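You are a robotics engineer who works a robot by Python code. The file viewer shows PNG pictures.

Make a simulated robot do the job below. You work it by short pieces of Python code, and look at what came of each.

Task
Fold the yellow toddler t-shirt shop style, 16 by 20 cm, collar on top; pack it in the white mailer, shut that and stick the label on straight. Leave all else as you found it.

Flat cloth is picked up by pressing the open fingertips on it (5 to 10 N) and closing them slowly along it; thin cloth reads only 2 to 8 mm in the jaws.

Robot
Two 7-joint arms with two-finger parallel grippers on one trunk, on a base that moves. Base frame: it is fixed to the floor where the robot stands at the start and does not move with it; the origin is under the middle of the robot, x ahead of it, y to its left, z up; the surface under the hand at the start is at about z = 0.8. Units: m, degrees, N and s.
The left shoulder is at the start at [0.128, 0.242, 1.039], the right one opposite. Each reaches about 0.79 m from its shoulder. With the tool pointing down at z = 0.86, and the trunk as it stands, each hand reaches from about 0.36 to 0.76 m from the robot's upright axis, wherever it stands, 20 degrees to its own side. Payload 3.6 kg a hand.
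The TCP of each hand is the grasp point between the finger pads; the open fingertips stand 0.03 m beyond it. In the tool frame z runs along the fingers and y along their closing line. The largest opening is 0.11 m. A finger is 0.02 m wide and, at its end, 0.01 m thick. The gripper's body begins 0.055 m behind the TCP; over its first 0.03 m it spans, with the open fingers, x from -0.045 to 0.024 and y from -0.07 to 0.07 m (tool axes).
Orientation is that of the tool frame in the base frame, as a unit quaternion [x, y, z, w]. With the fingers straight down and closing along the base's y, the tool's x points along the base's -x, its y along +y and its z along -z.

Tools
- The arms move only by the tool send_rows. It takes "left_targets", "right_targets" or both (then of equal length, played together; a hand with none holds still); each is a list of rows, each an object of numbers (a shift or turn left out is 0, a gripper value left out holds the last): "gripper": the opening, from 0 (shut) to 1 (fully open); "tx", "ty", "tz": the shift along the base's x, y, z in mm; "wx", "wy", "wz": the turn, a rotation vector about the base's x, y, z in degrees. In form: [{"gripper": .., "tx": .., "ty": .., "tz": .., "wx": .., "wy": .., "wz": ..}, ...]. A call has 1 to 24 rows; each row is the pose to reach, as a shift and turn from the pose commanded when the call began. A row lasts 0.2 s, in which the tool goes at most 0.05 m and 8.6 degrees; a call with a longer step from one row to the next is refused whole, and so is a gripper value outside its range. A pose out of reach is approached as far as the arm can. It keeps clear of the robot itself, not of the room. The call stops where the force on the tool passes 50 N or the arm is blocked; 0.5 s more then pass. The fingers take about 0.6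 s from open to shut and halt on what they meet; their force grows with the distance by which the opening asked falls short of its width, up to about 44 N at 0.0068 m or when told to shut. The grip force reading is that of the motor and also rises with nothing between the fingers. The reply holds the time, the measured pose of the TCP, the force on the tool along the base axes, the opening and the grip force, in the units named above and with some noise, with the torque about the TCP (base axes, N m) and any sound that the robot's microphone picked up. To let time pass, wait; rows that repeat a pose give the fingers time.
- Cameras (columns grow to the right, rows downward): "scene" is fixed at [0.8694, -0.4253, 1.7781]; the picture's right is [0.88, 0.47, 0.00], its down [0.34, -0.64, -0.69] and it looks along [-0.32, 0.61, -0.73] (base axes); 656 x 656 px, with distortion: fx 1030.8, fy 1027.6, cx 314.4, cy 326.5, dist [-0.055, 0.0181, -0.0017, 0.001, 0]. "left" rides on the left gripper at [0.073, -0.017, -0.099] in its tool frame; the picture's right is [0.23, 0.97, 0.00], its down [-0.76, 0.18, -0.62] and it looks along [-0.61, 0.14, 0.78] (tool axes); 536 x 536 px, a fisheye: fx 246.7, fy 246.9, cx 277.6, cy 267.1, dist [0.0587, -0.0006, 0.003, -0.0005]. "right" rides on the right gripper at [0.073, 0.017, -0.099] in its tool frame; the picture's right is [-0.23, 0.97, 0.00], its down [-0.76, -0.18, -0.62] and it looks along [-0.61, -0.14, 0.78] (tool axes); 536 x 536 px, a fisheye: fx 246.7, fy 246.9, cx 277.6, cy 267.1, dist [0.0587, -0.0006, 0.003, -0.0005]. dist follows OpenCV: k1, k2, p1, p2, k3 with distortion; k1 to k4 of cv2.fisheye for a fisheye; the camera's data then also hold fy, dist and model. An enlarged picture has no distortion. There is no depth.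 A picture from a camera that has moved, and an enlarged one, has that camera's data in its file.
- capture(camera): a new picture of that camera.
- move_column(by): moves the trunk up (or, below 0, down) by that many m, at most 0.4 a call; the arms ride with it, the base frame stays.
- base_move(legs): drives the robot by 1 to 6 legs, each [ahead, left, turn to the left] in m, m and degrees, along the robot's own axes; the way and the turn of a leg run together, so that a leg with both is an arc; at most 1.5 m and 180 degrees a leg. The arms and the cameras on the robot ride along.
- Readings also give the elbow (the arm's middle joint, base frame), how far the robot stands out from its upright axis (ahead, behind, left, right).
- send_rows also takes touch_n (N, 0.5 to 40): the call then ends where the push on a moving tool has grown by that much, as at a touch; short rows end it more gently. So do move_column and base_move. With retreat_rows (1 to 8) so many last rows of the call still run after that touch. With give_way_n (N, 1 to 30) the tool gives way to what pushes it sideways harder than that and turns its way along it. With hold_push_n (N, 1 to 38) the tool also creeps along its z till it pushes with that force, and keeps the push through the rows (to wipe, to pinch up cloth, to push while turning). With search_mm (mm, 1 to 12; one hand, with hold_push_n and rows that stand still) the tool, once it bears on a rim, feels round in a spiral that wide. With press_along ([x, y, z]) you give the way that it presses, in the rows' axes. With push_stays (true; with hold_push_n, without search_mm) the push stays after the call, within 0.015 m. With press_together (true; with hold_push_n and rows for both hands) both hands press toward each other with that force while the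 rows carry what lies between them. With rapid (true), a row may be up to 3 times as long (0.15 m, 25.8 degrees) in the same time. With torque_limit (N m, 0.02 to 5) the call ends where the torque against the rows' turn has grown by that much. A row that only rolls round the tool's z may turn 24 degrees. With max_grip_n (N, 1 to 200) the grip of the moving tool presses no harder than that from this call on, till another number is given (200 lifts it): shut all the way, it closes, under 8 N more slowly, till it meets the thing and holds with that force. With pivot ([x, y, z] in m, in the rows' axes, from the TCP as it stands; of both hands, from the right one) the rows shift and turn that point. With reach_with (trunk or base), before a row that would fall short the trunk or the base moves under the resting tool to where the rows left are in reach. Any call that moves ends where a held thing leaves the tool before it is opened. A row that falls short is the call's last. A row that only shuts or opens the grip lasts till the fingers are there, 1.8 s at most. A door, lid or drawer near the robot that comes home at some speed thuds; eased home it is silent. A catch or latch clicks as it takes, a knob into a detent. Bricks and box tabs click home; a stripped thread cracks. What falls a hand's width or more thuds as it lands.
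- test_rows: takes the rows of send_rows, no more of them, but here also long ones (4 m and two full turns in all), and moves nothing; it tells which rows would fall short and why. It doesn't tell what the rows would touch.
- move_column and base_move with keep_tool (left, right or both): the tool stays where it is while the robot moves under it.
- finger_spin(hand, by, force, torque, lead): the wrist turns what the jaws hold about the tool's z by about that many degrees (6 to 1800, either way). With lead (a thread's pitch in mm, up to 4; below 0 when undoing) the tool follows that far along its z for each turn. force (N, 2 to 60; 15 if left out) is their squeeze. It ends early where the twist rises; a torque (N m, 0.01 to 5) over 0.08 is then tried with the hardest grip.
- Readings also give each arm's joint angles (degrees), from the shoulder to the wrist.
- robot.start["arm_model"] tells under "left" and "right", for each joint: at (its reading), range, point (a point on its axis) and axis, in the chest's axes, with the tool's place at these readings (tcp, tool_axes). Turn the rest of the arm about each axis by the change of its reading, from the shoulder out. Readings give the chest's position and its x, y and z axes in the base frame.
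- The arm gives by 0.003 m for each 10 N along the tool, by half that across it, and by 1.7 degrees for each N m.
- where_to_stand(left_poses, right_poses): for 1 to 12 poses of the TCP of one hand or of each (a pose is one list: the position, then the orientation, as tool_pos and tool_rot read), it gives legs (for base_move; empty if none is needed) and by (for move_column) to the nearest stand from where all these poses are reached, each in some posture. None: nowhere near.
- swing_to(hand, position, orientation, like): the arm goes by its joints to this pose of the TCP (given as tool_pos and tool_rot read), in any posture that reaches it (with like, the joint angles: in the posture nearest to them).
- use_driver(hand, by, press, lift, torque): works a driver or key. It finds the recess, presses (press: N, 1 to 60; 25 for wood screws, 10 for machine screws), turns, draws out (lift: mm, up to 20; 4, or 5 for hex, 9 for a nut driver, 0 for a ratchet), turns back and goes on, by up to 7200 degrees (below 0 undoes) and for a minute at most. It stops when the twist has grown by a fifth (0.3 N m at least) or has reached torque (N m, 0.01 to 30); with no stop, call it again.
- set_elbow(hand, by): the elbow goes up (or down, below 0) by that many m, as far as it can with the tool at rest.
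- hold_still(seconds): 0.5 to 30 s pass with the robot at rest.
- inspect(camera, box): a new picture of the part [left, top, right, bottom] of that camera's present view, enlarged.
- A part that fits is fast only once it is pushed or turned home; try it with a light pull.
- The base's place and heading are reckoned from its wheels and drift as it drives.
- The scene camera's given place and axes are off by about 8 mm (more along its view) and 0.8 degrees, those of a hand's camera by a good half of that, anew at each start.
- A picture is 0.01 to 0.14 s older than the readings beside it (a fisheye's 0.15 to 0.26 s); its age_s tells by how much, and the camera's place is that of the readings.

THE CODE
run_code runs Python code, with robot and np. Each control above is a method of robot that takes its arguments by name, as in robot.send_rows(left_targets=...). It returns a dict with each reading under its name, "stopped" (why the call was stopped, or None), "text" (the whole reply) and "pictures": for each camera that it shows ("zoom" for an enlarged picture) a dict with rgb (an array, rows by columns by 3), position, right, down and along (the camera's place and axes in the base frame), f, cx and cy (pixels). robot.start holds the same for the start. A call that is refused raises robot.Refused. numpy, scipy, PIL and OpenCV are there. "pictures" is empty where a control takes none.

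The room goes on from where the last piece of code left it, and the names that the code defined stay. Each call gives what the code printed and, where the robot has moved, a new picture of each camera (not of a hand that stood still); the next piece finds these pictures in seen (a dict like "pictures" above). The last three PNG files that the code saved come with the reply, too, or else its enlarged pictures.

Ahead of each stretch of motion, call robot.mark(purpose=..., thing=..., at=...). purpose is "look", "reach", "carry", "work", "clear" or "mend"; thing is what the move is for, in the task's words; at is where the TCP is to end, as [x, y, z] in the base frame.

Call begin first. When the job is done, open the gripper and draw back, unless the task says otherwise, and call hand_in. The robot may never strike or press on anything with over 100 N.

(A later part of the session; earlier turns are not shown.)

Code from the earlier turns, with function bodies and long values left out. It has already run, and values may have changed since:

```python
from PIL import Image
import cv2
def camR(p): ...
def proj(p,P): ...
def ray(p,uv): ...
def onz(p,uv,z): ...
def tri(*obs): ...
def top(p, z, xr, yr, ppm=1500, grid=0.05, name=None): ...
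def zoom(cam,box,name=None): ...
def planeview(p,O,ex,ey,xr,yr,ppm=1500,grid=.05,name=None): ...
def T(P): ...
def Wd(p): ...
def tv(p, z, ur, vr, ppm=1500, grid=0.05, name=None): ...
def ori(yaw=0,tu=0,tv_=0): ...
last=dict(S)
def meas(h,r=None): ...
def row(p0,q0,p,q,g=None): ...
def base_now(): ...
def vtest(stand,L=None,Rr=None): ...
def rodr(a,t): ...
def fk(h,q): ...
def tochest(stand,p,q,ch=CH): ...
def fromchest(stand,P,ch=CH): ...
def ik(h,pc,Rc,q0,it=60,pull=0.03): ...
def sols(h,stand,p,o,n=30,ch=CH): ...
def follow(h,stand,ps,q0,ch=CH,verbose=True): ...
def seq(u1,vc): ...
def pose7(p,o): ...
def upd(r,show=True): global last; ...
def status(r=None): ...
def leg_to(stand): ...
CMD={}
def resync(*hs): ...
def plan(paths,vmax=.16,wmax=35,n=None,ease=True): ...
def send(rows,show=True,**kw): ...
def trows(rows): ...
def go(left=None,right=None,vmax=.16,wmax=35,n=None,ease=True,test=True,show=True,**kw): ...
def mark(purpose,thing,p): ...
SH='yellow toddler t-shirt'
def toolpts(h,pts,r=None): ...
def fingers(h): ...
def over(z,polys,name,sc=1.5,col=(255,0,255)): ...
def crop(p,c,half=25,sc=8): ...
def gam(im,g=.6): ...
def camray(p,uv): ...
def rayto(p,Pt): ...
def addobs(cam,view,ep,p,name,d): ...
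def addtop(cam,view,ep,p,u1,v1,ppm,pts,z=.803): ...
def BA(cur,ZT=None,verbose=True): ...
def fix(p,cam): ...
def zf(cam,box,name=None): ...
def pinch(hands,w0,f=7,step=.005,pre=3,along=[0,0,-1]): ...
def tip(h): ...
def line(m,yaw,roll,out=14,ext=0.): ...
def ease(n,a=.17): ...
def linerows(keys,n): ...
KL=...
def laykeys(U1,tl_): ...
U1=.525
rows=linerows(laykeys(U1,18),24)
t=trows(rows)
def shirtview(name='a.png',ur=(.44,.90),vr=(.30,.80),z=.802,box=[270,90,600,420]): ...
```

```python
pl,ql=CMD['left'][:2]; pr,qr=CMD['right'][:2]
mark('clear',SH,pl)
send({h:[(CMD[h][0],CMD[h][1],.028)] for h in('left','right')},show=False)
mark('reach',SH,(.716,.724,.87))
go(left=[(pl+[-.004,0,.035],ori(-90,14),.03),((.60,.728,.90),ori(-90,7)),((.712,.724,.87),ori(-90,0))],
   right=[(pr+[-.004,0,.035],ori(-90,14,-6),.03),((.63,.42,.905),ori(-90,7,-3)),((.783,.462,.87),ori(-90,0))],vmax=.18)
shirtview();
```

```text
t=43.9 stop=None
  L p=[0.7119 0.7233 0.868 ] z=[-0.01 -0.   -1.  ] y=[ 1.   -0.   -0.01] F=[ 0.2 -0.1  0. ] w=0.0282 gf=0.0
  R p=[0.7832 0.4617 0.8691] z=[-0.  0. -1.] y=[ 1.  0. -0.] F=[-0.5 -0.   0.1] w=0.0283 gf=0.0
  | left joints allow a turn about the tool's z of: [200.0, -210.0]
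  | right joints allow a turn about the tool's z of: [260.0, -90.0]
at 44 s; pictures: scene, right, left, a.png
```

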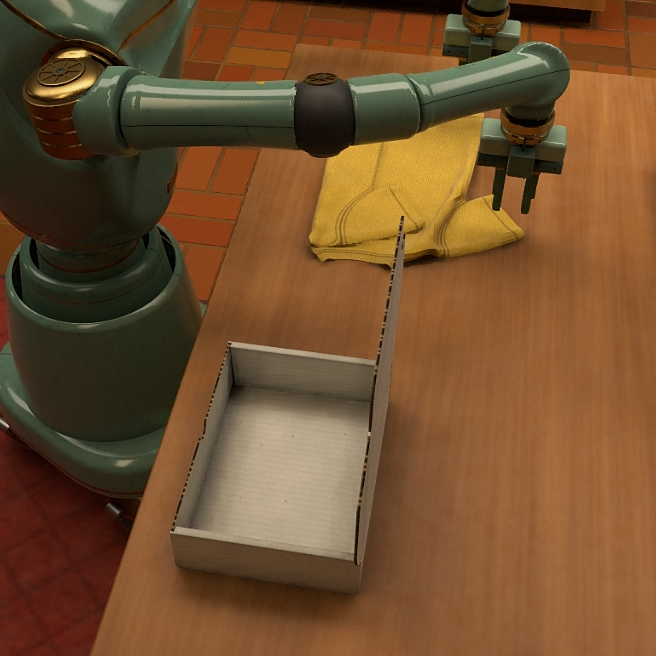

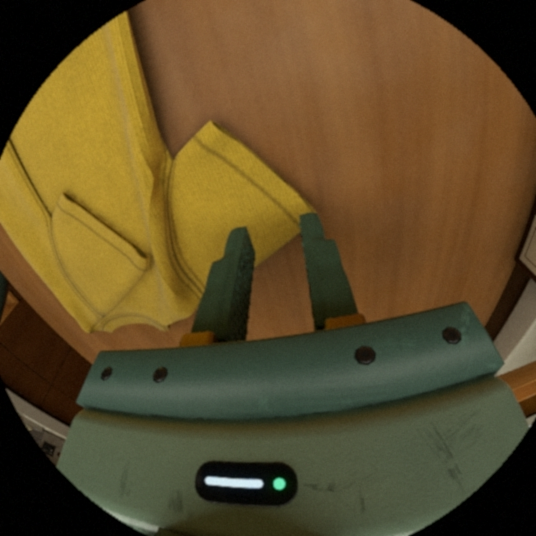

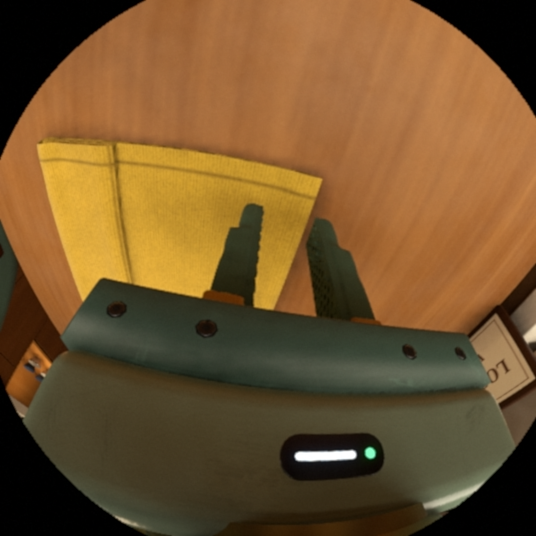

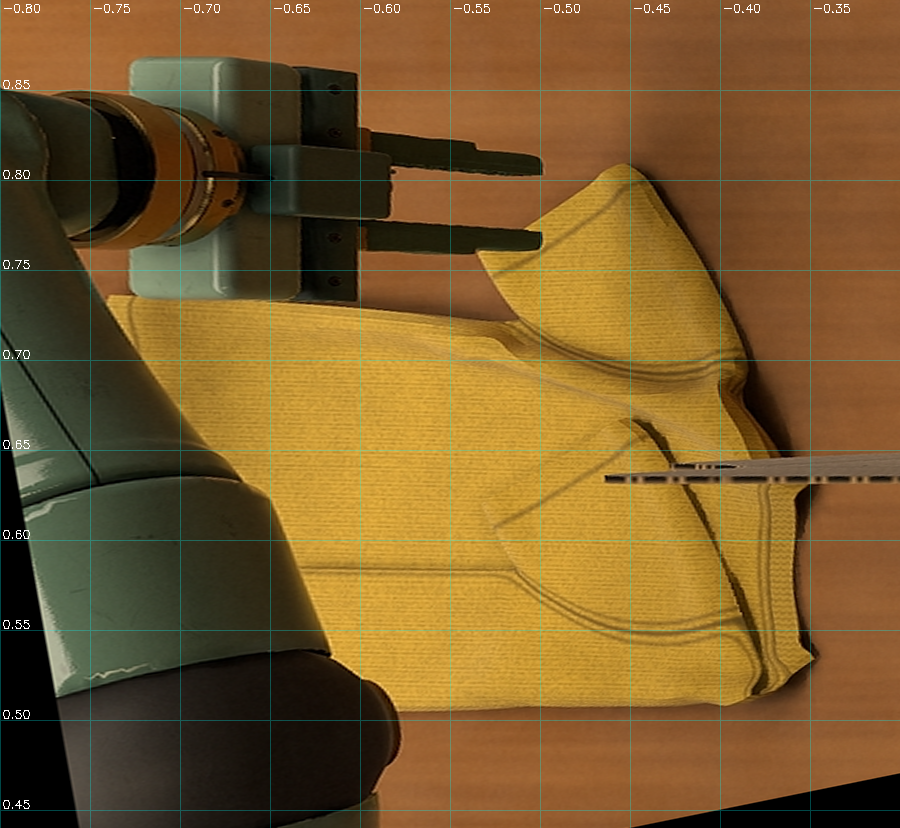

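```python
P4=dict(seen)
i1=tv(zf('right',[0,60,380,440]),.802,(.48,.84),(.33,.60),2000,.02)
i2=tv(zf('left',[20,60,360,400]),.802,(.48,.84),(.60,.80),2000,.02)
Image.fromarray(np.hstack([i2,i1])).save('a.png')
zoom('scene',[370,170,530,290],'b.png');
```

```text
at 44 s; pictures: a.png, b.png
```

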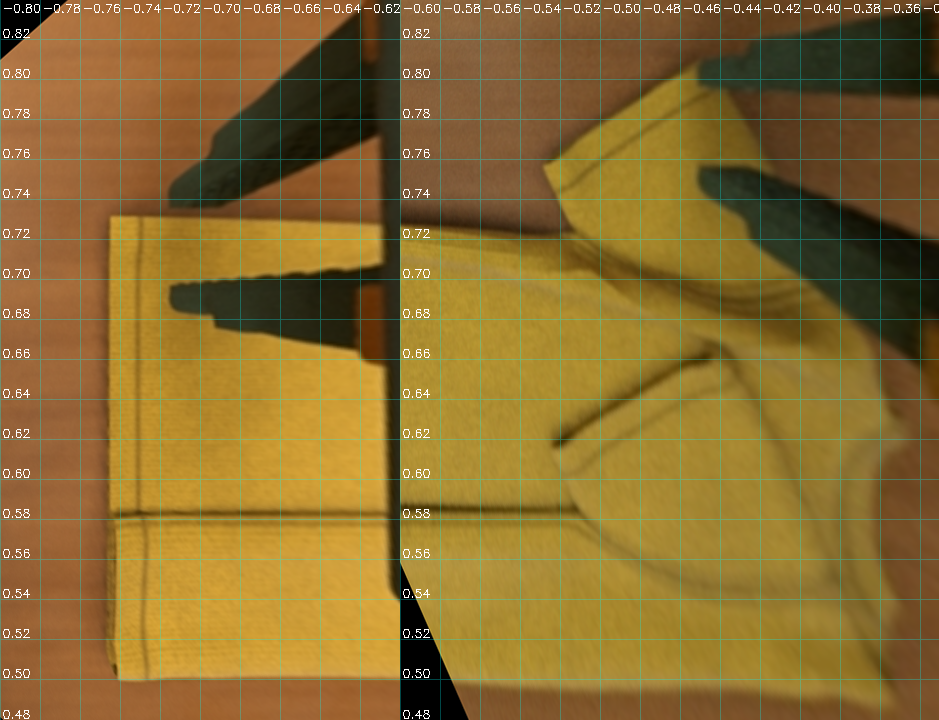

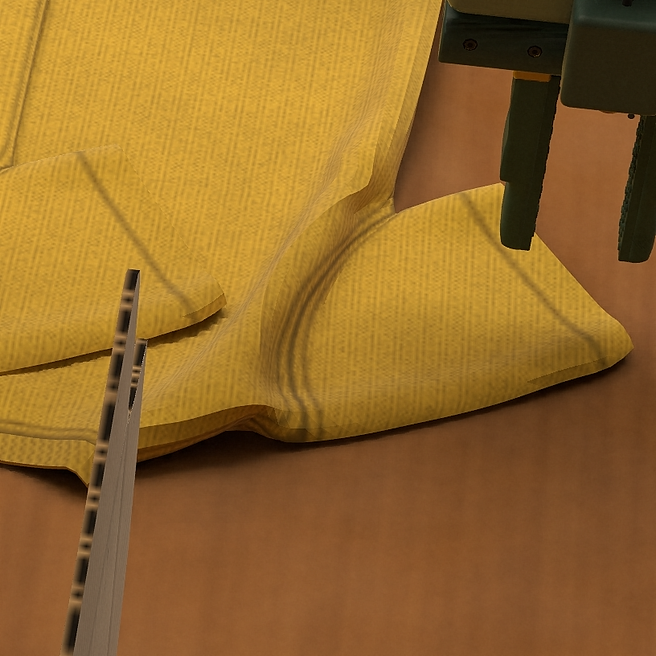

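```python
mark('reach',SH,(.714,.728,.831))
go(left=[((.714,.728,.8315),None)],right=[((.787,.464,.8315),None)],vmax=.06,show=False)
def pinch2(sh,w0,f=7,n=7,pre=3):
    rows={}
    for h,d in sh.items():
        p,q=CMD[h][:2]; d=np.array(d,float)
        rows[h]=[(p,q,None)]*pre+[(p+d*(i+1)/n+[0,0,1e-5*(i+1)],q,w0*(1-(i+1)/n)) for i in range(n)]+[(p+d,q,0.)]
    r=send(rows,hold_push_n=f,press_along=[0,0,-1]); return r
mark('work',SH,(.703,.728,.829))
r=pinch2({'left':(-.011,0,0),'right':(.002,0,0)},.028)
shirtview(); zoom('left',[190,130,390,330],'b.png'); zoom('right',[180,140,380,340],'c.png');
```

```text
t=47.7 stop=None
  L p=[0.7033 0.7276 0.8273] z=[-0.   -0.01 -1.  ] y=[ 1.  0. -0.] F=[1.3 0.5 8. ] w=0.0029 gf=31.7
  R p=[0.7881 0.464  0.8292] z=[ 0. -0. -1.] y=[1. 0. 0.] F=[-1.2  0.5  5.8] w=0.0022 gf=16.6
  | left joints allow a turn about the tool's z of: [190.0, -180.0]
  | right joints allow a turn about the tool's z of: [260.0, -90.0]
at 48 s; pictures: scene, right, left, a.png, b.png, c.png
```

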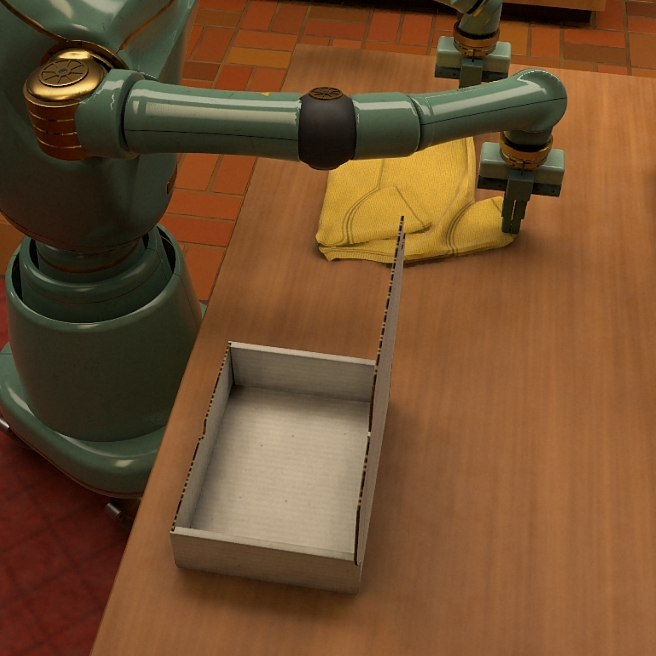

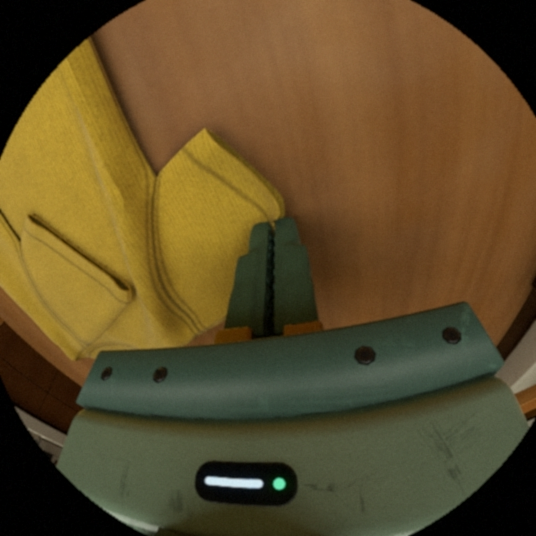

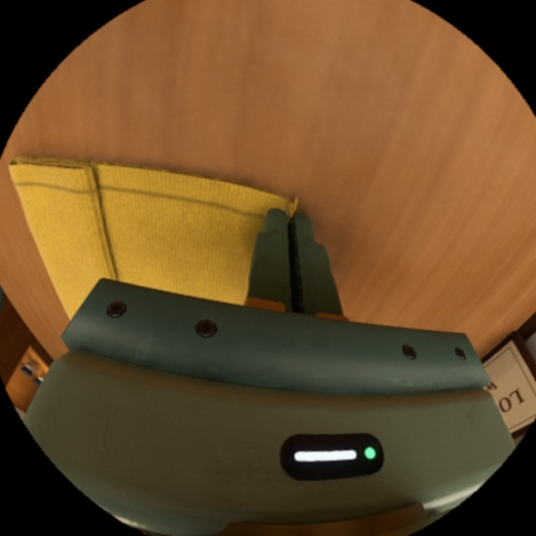

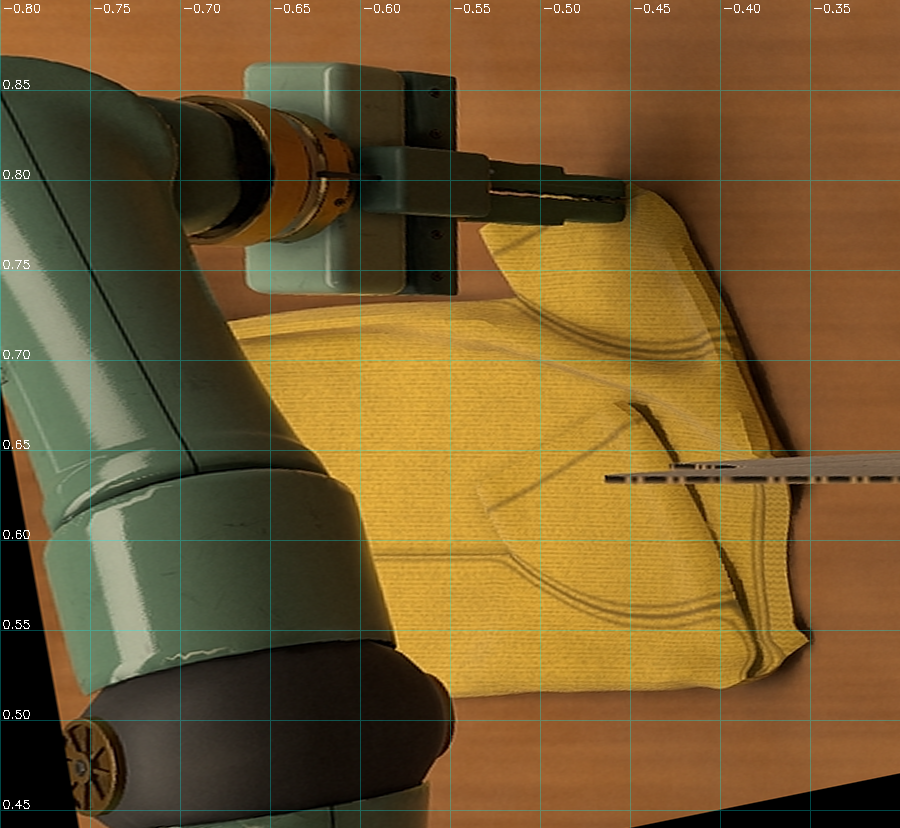

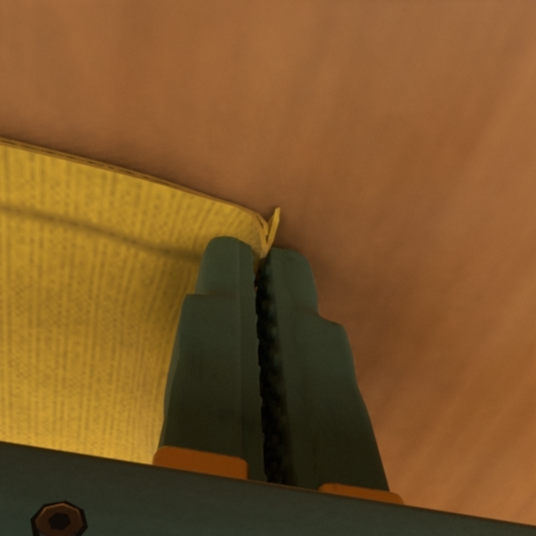

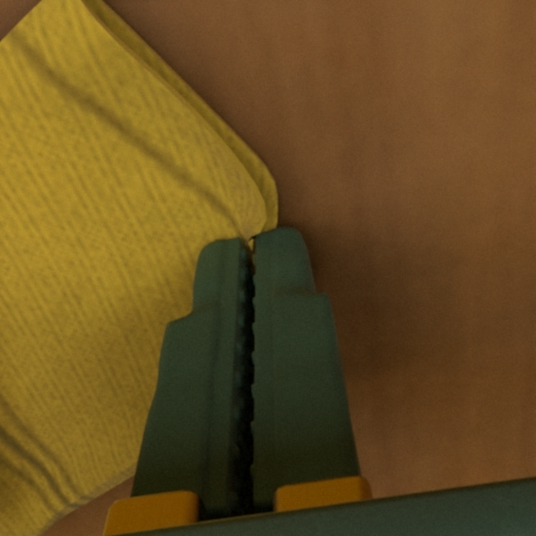

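```python
i1=tv(zf('right',[0,60,380,440]),.803,(.48,.84),(.33,.60),2000,.02)
i2=tv(zf('left',[0,60,340,400]),.803,(.48,.84),(.60,.80),2000,.02)
Image.fromarray(np.hstack([i2,i1])).save('a.png')
```

```text
at 48 s; pictures: a.png
```

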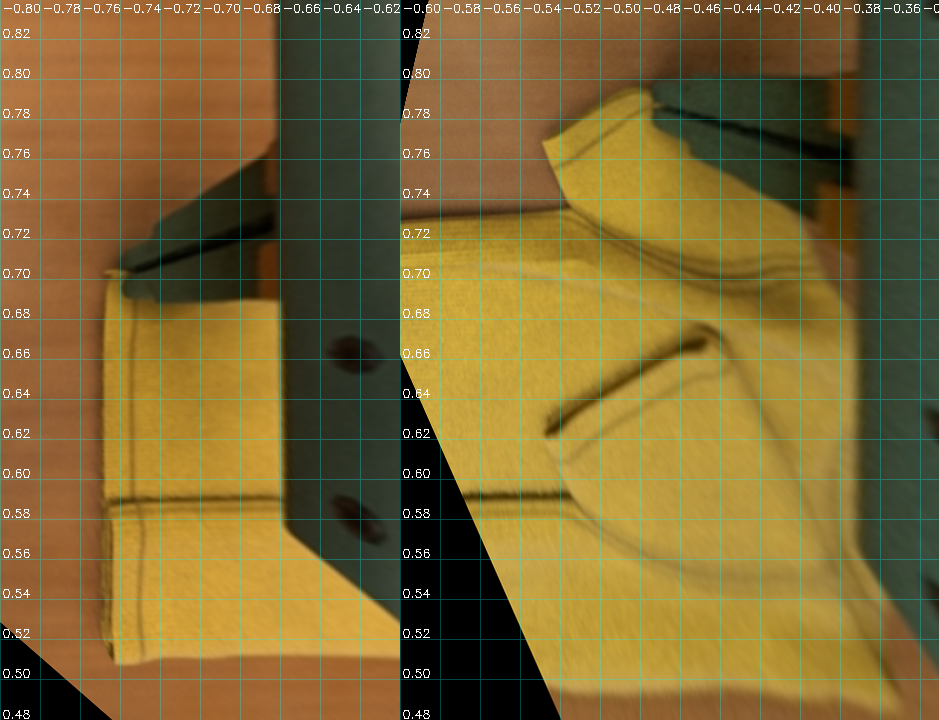

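```python
def arcrows(spec,n):
    rows={}
    for h,(ue,H,ze,tilt) in spec.items():
        p,q=CMD[h][:2]; t0=p+q.apply([0,0,.03]); o=[]
        for s in ease(n):
            th=np.pi*s; qq=ori(-90,tilt*s**1.5)
            t=np.array([(t0[0]+ue)/2+(t0[0]-ue)/2*np.cos(th),t0[1],t0[2]+H*np.sin(th)+(ze-t0[2])*s])
            o.append((t-qq.apply([0,0,.03]),qq,0.))
        rows[h]=o
    return rows
rows=arcrows({'left':(.637,.038,.813,33),'right':(.553,.112,.823,22)},22); t=trows(rows); print(t); assert 'every row' in t
mark('work',SH,rows['right'][-1][0])
r=send(rows)
shirtview();
```

```text
every row is in reach
t=52.4 stop=None
  L p=[0.6209 0.7269 0.834 ] z=[ 0.54  0.   -0.84] y=[0.84 0.   0.54] F=[0.6 0.  0.9] w=0.0025 gf=30.3
  R p=[0.5432 0.4638 0.8478] z=[ 0.37  0.   -0.93] y=[ 0.93 -0.    0.37] F=[-0.2 -0.3  0.9] w=0.0021 gf=16.2
  | left joints allow a turn about the tool's z of: [190.0, -150.0]
  | right joints allow a turn about the tool's z of: [210.0, -200.0]
at 53 s; pictures: scene, right, left, a.png
```

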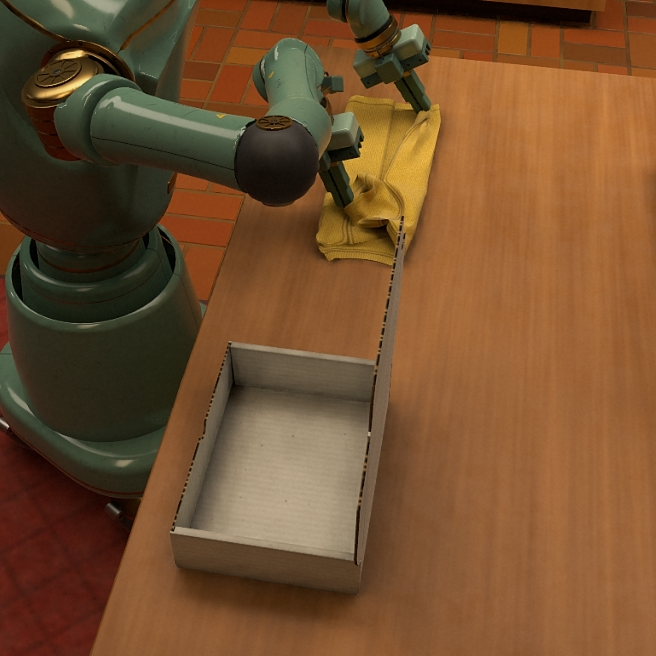

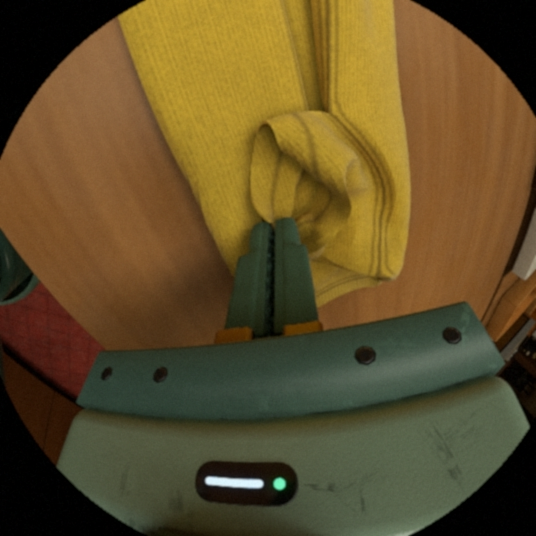

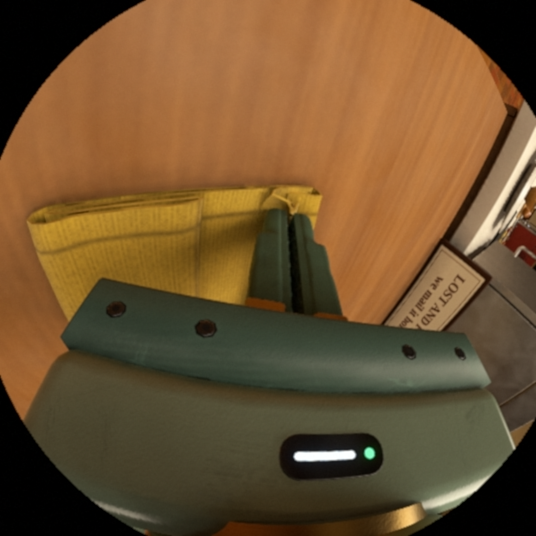

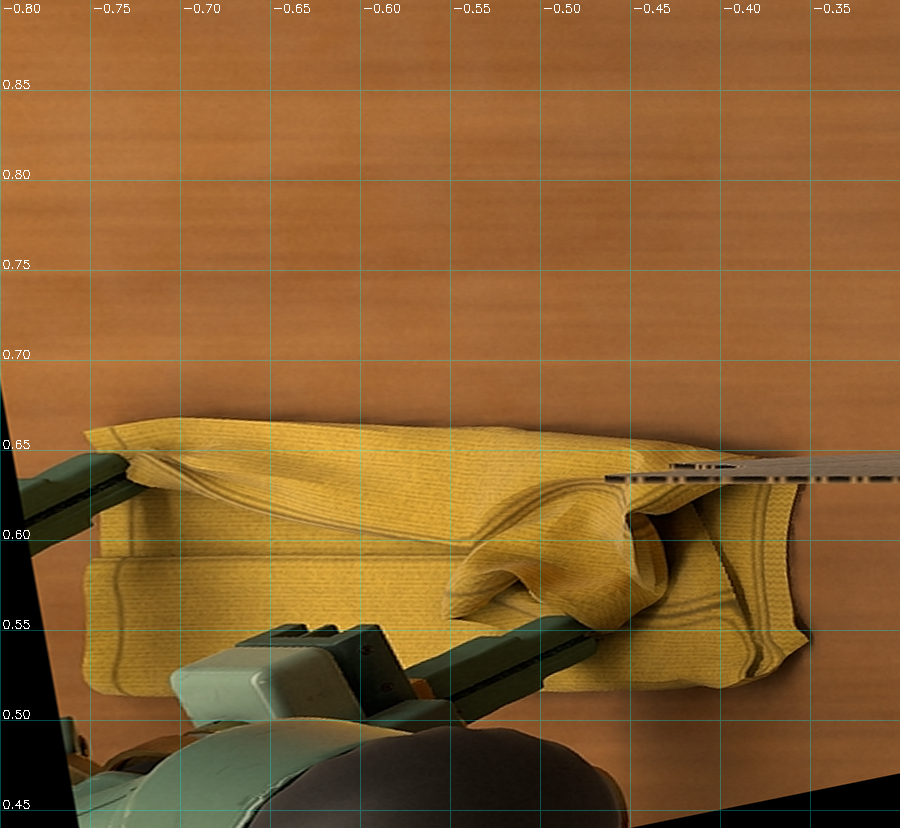

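```python
zoom('scene',[310,150,440,280],'a.png'); zoom('right',[210,90,430,310],'b.png'); zoom('left',[200,130,360,290],'c.png');
```

```text
at 53 s; pictures: a.png, b.png, c.png
```

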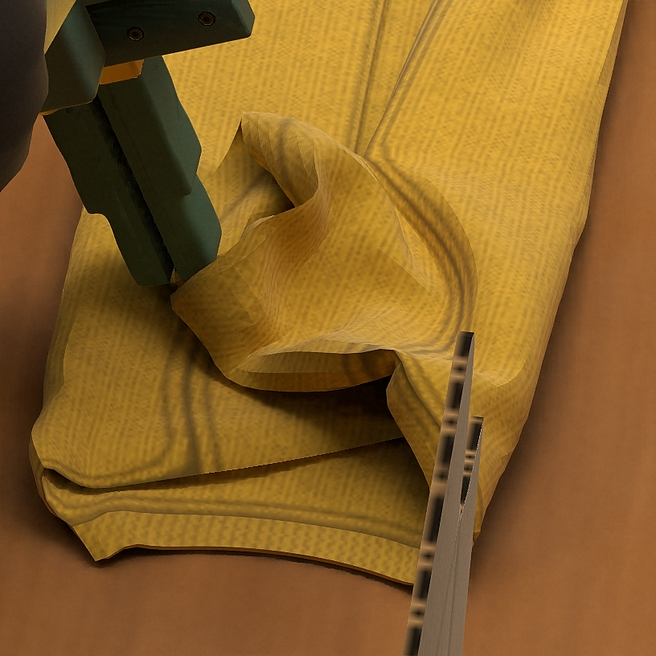

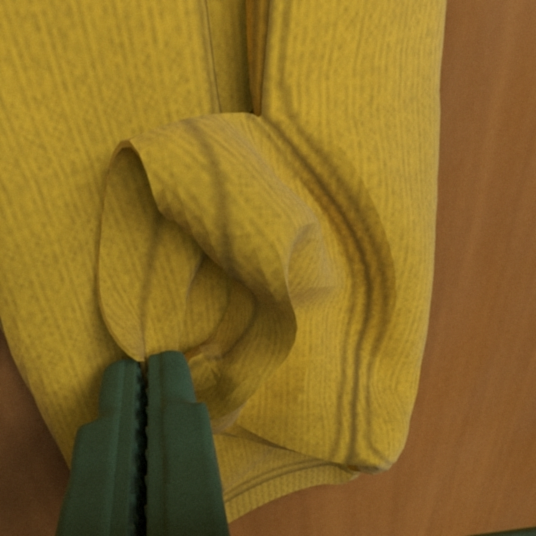

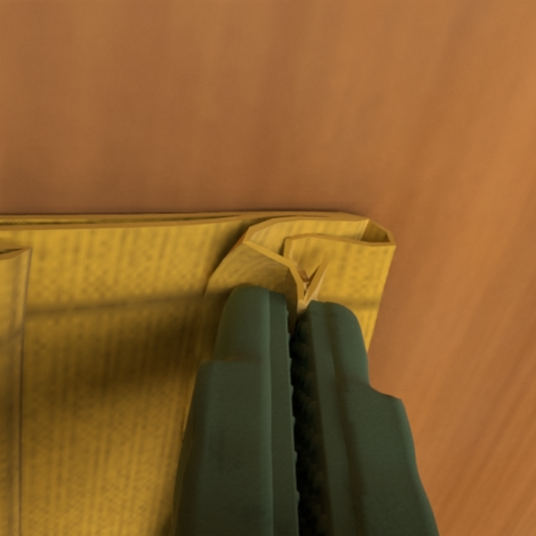

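```python
za=zf('scene',[310,150,440,280]); zb=zf('right',[210,90,430,310])
def t2(*o):
    X,e=tri(*o); return np.round(T(X),4),np.round(np.array(e)*1000,1)
for n,a,b in[('shoulder seam',(395,352),(358,468)),('armpit',(368,155),(258,115)),('cuff low',(243,114),(125,141)),('fold corner',(528,378),(402,455))]:
    print(n,t2((za,a),(zb,b)))
tv(zf('right',[100,0,460,360]),.82,(.48,.72),(.33,.62),3000,.02,'a.png');
```

```text
shoulder seam (array([0.617 , 0.4071, 0.8395]), array([1.1, 1.1]))
armpit (array([0.5983, 0.5197, 0.8178]), array([0.7, 0.7]))
cuff low (array([0.5607, 0.5237, 0.8246]), array([1., 1.]))
fold corner (array([0.6485, 0.3988, 0.8375]), array([8.2, 8.2]))
at 53 s; pictures: a.png
```

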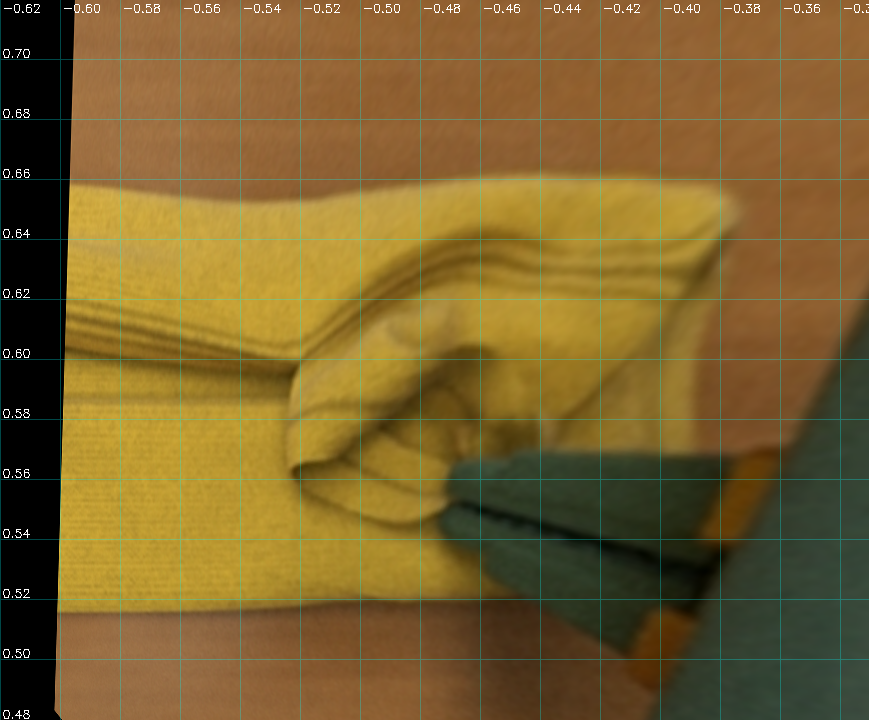

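```python
pl,ql=CMD['left'][:2]; pr,qr=CMD['right'][:2]
mark('clear',SH,pr+[-.015,0,.07])
go(left=[(pl+[-.006,0,.007],None,.026),(pl+[-.025,0,.03],ori(-90,25),.03),(pl+[-.025,-.02,.08],ori(-90,10))],
   right=[(pr+[-.004,0,.005],None,.026),(pr+[-.014,0,.03],ori(-90,16),.03),(pr+[-.005,0,.08],ori(-90,6))],n=11)
shirtview(); zoom('scene',[310,150,440,280],'b.png');
```

```text
t=55.2 stop=None
  L p=[0.5958 0.7075 0.9141] z=[ 0.17  0.   -0.98] y=[0.98 0.01 0.17] F=[0.2 0.  0. ] w=0.0295 gf=0.1
  R p=[0.5385 0.4641 0.9283] z=[ 0.1 -0.  -1. ] y=[ 1.  -0.   0.1] F=[ 0.  -0.2 -0.1] w=0.0291 gf=0.0
  | left joints allow a turn about the tool's z of: [230.0, -180.0]
  | right joints allow a turn about the tool's z of: [240.0, -140.0]
at 55 s; pictures: scene, right, left, a.png, b.png
```

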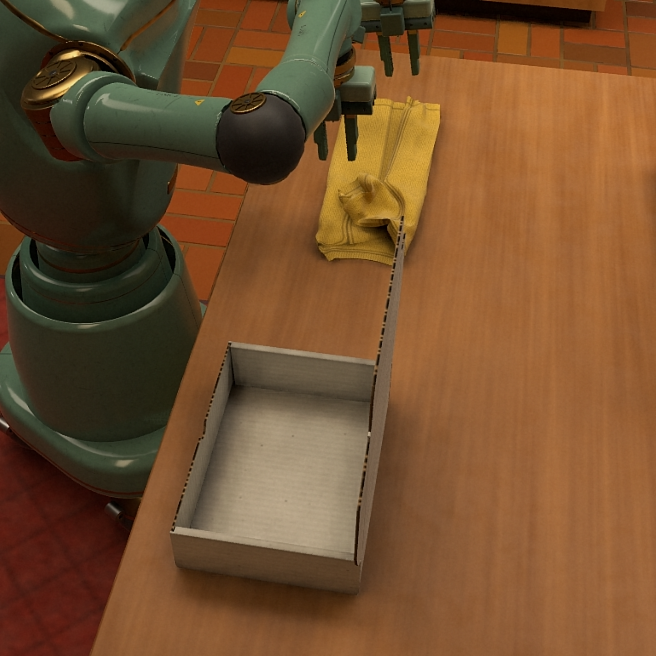

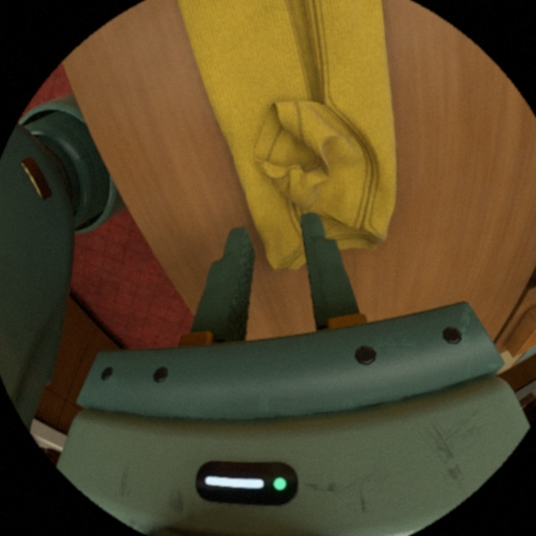

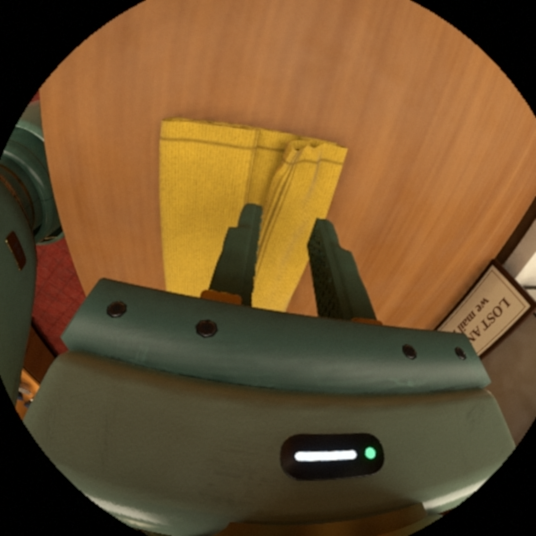

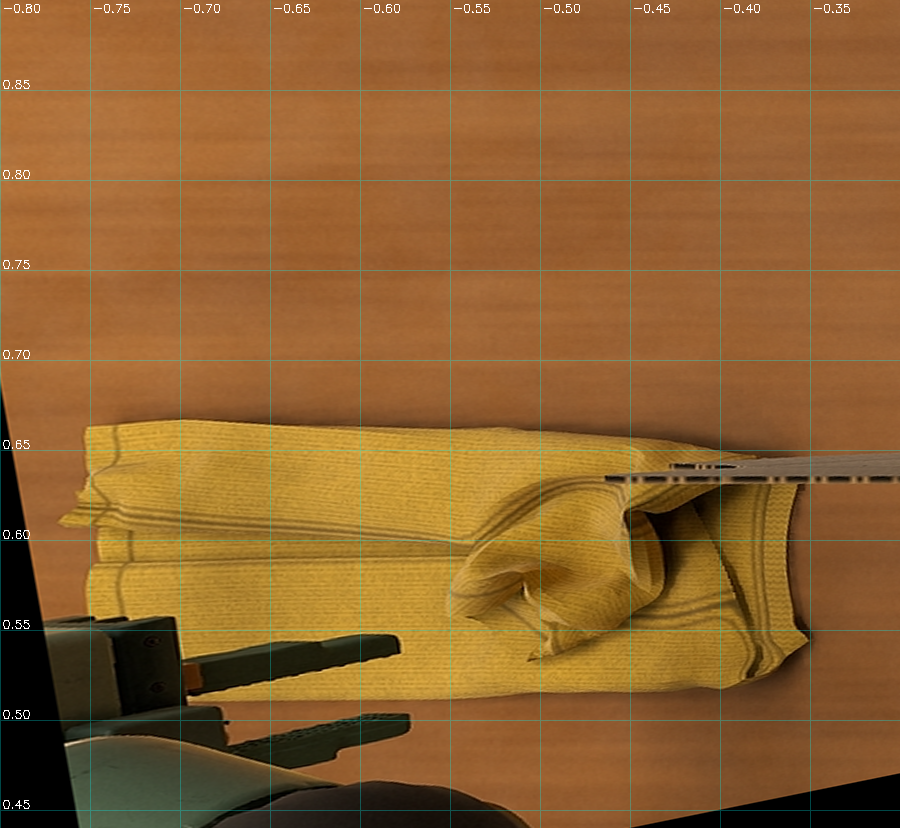

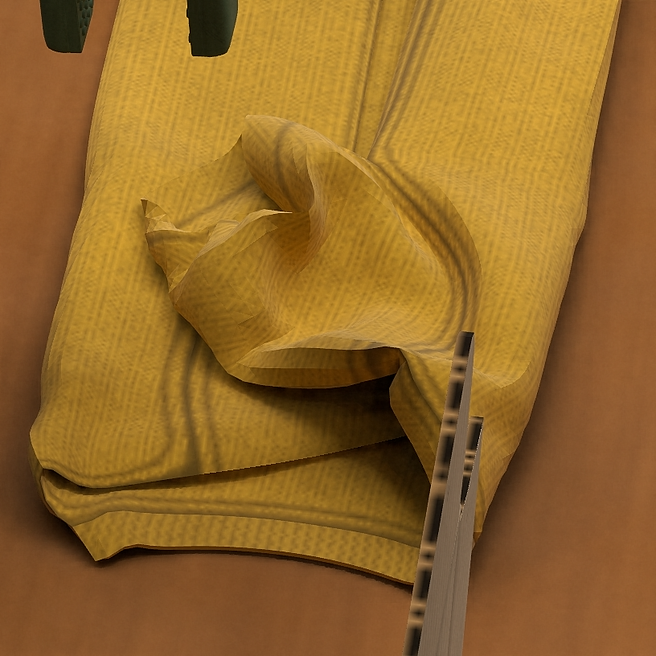

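```python
za=zf('scene',[310,150,440,280]); zb=zf('right',[225,80,415,270],None)
Image.fromarray(cv2.resize(zb['rgb'],None,fx=1.5,fy=1.5,interpolation=cv2.INTER_CUBIC)).save('a.png')
tv(zb,.825,(.49,.70),(.34,.60),3500,.02,'b.png');
zoom('left',[230,100,370,240],'c.png');
```

```text
at 55 s; pictures: a.png, b.png, c.png
```

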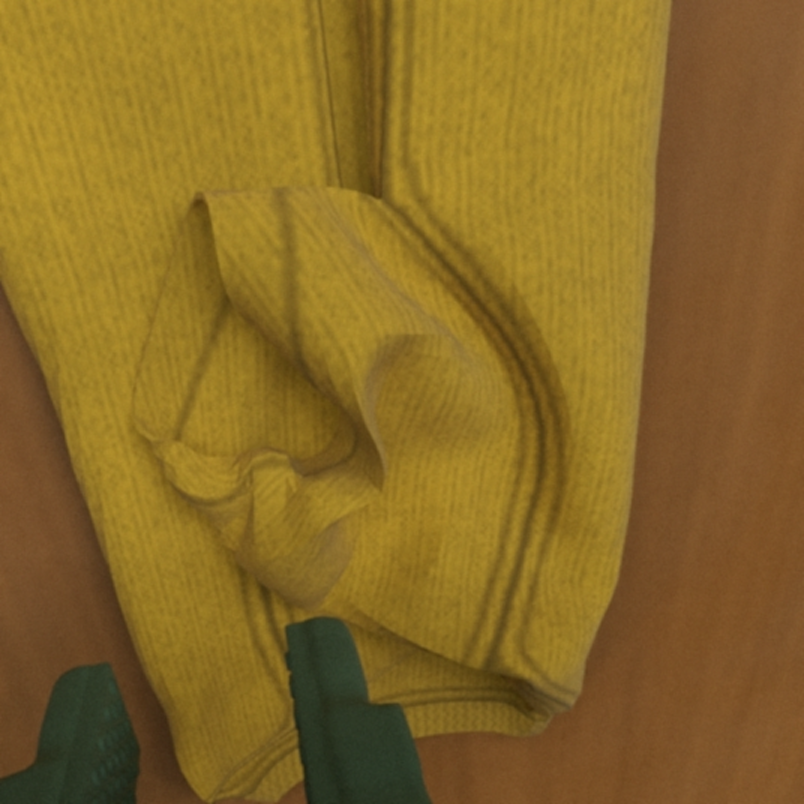

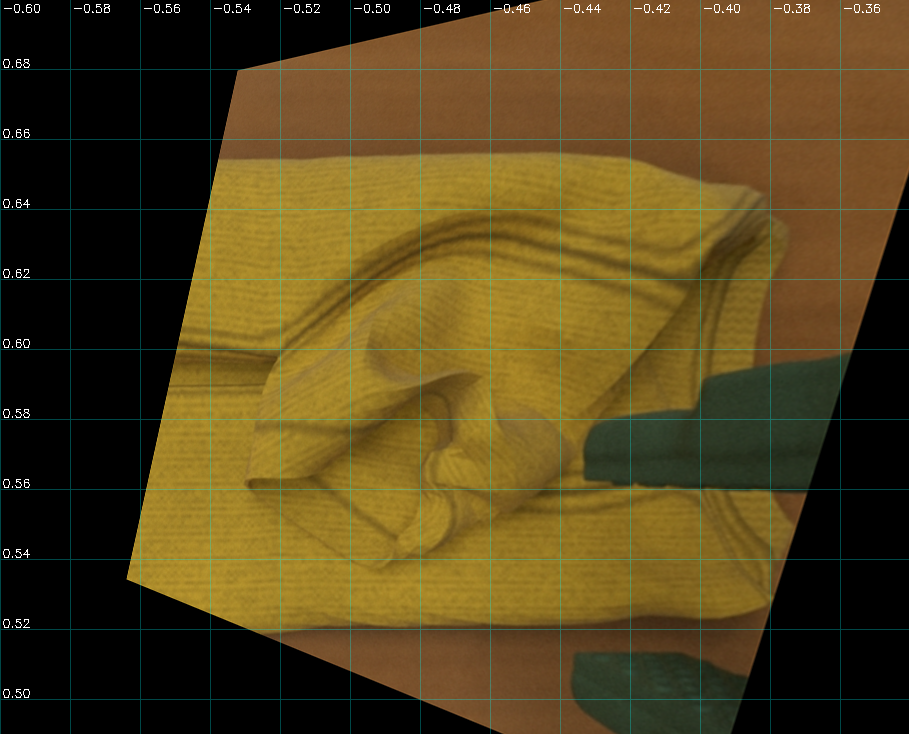

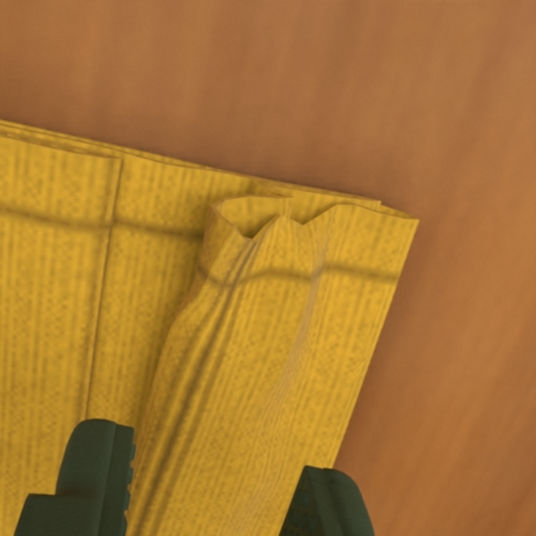

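```python
mark('work',SH,(.634,.457,.836))
go(right=[((.60,.458,.90),ori(-90,2),0.004),((.620,.457,.868),ori(-90,0),0.004),((.628,.457,.848),None,0.004)],vmax=.12,show=False)
r=go(right=[((.636,.457,.829),None)],n=5,ease=False,touch_n=2)
zoom('scene',[310,150,440,280],'b.png');
```

```text
t=58.5 stop=stopped in row 5 (right hand): the force on the tool changed by as much as was asked; the commanded pose now lies on the row's line, as far along as the tool got
  L p=[0.5957 0.7075 0.9141] z=[ 0.17  0.   -0.98] y=[0.98 0.01 0.17] F=[0.2 0.  0.2] w=0.0295 gf=0.0
  R p=[0.6335 0.4573 0.8353] z=[-0.   -0.01 -1.  ] y=[ 1.  0. -0.] F=[ 0.3 -0.1  1.8] w=0.0042 gf=0.1
  | right joints allow a turn about the tool's z of: [250.0, -130.0]
  | stopped in row 5 (right hand): the force on the tool changed by as much as was asked; the commanded pose now lies on the row's line, as far along as the tool got
at 59 s; pictures: scene, right, b.png
```

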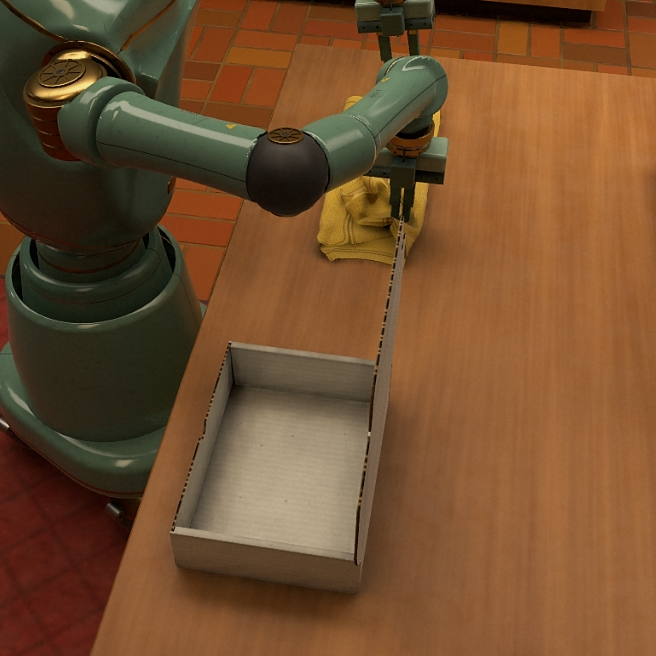

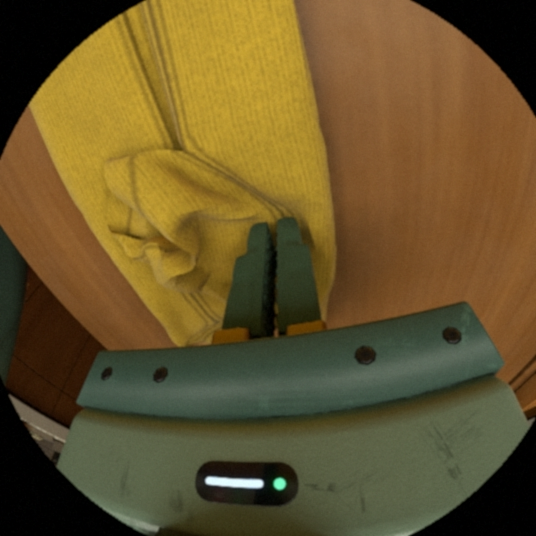

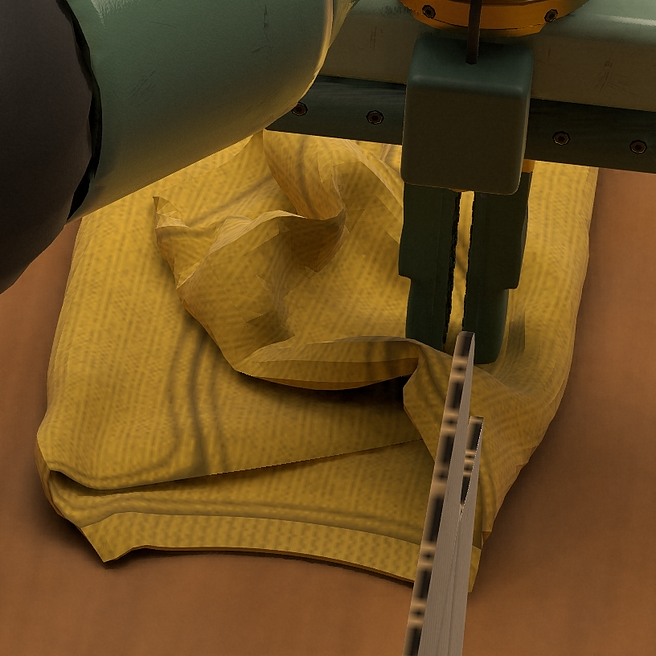

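```python
p,q=CMD['right'][:2]; w0=last['right_width']
far=p+q.apply([0,w0/2+.005,.03]); print(far)
o=[]
for s in ease(14):
    w=w0+(.098-w0)*s; qq=ori(-90,-1.5*s)
    o.append((far+[.002*s,0,0]-qq.apply([0,w/2+.005,.03]),qq,w))
mark('work',SH,o[-1][0])
r=send({'right':o})
zoom('scene',[310,150,440,280],'b.png');
```

```text
[0.6406 0.4571 0.8053]
t=62.4 stop=None
  L p=[0.5959 0.7074 0.914 ] z=[ 0.17  0.   -0.99] y=[0.99 0.01 0.17] F=[0.2 0.  0.1] w=0.0295 gf=0.0
  R p=[0.5886 0.4569 0.8371] z=[-0.02  0.   -1.  ] y=[ 1.   -0.   -0.02] F=[ 0.2 -0.1  1.4] w=0.0958 gf=0.4
  | right joints allow a turn about the tool's z of: [240.0, -130.0]
at 62 s; pictures: scene, right, b.png
```

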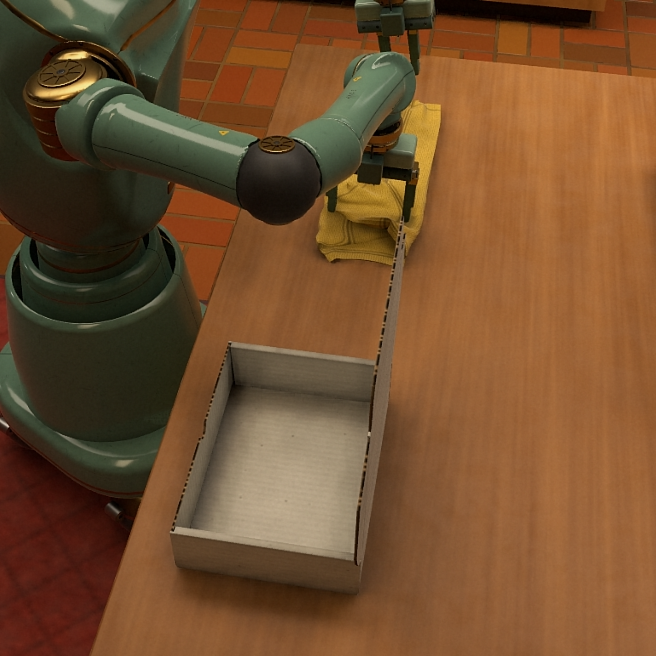

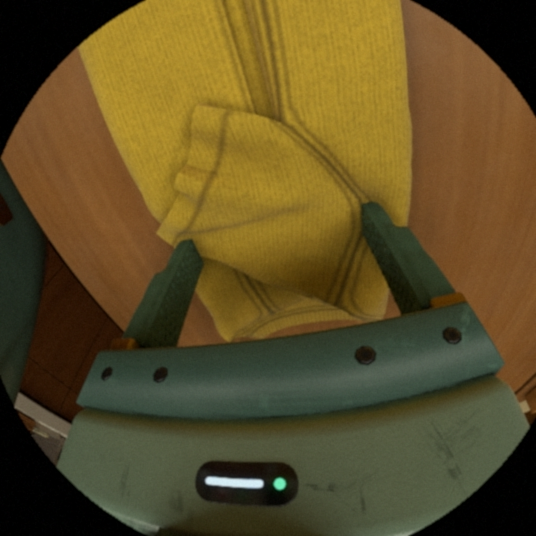

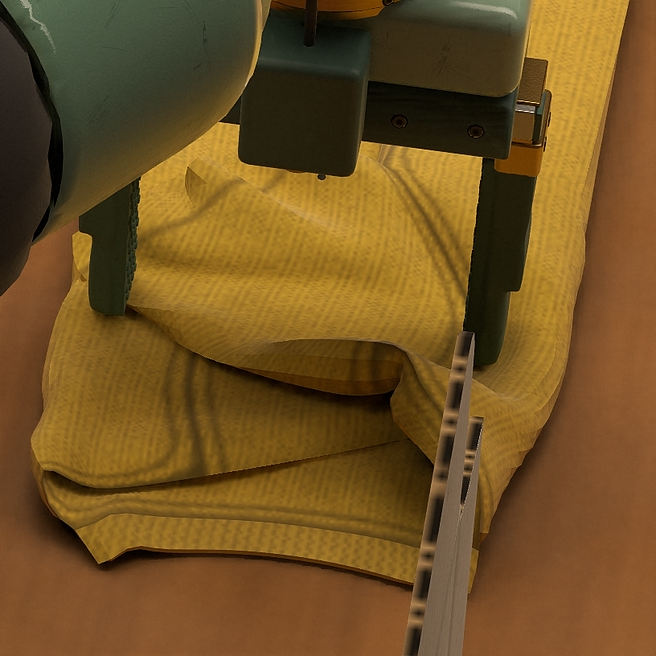

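```python
p,q=CMD['right'][:2]
mark('work',SH,(.636,.408,.836))
go(right=[(p+[0,0,.022],None,None),((.60,.435,.882),ori(-90,0),.05),((.620,.410,.880),None,.012)],vmax=.09,show=False)
za=zf('scene',[310,150,440,280],'a.png'); zb=zf('right',[140,60,420,340],'b.png')
tv(zb,.815,(.49,.70),(.33,.60),3500,.02,'c.png'); status()
```

```text
t=64.1 stop=None
  L p=[0.5958 0.7074 0.9141] z=[ 0.17  0.   -0.98] y=[0.98 0.01 0.17] F=[ 0.1 -0.   0.3] w=0.0295 gf=0.0
  R p=[0.6201 0.4088 0.8797] z=[-0.    0.01 -1.  ] y=[ 1. -0. -0.] F=[-0.   0.2  0.1] w=0.0124 gf=0.1
  | right joints allow a turn about the tool's z of: [250.0, -120.0]
at 64 s; pictures: scene, right, a.png, b.png, c.png
```

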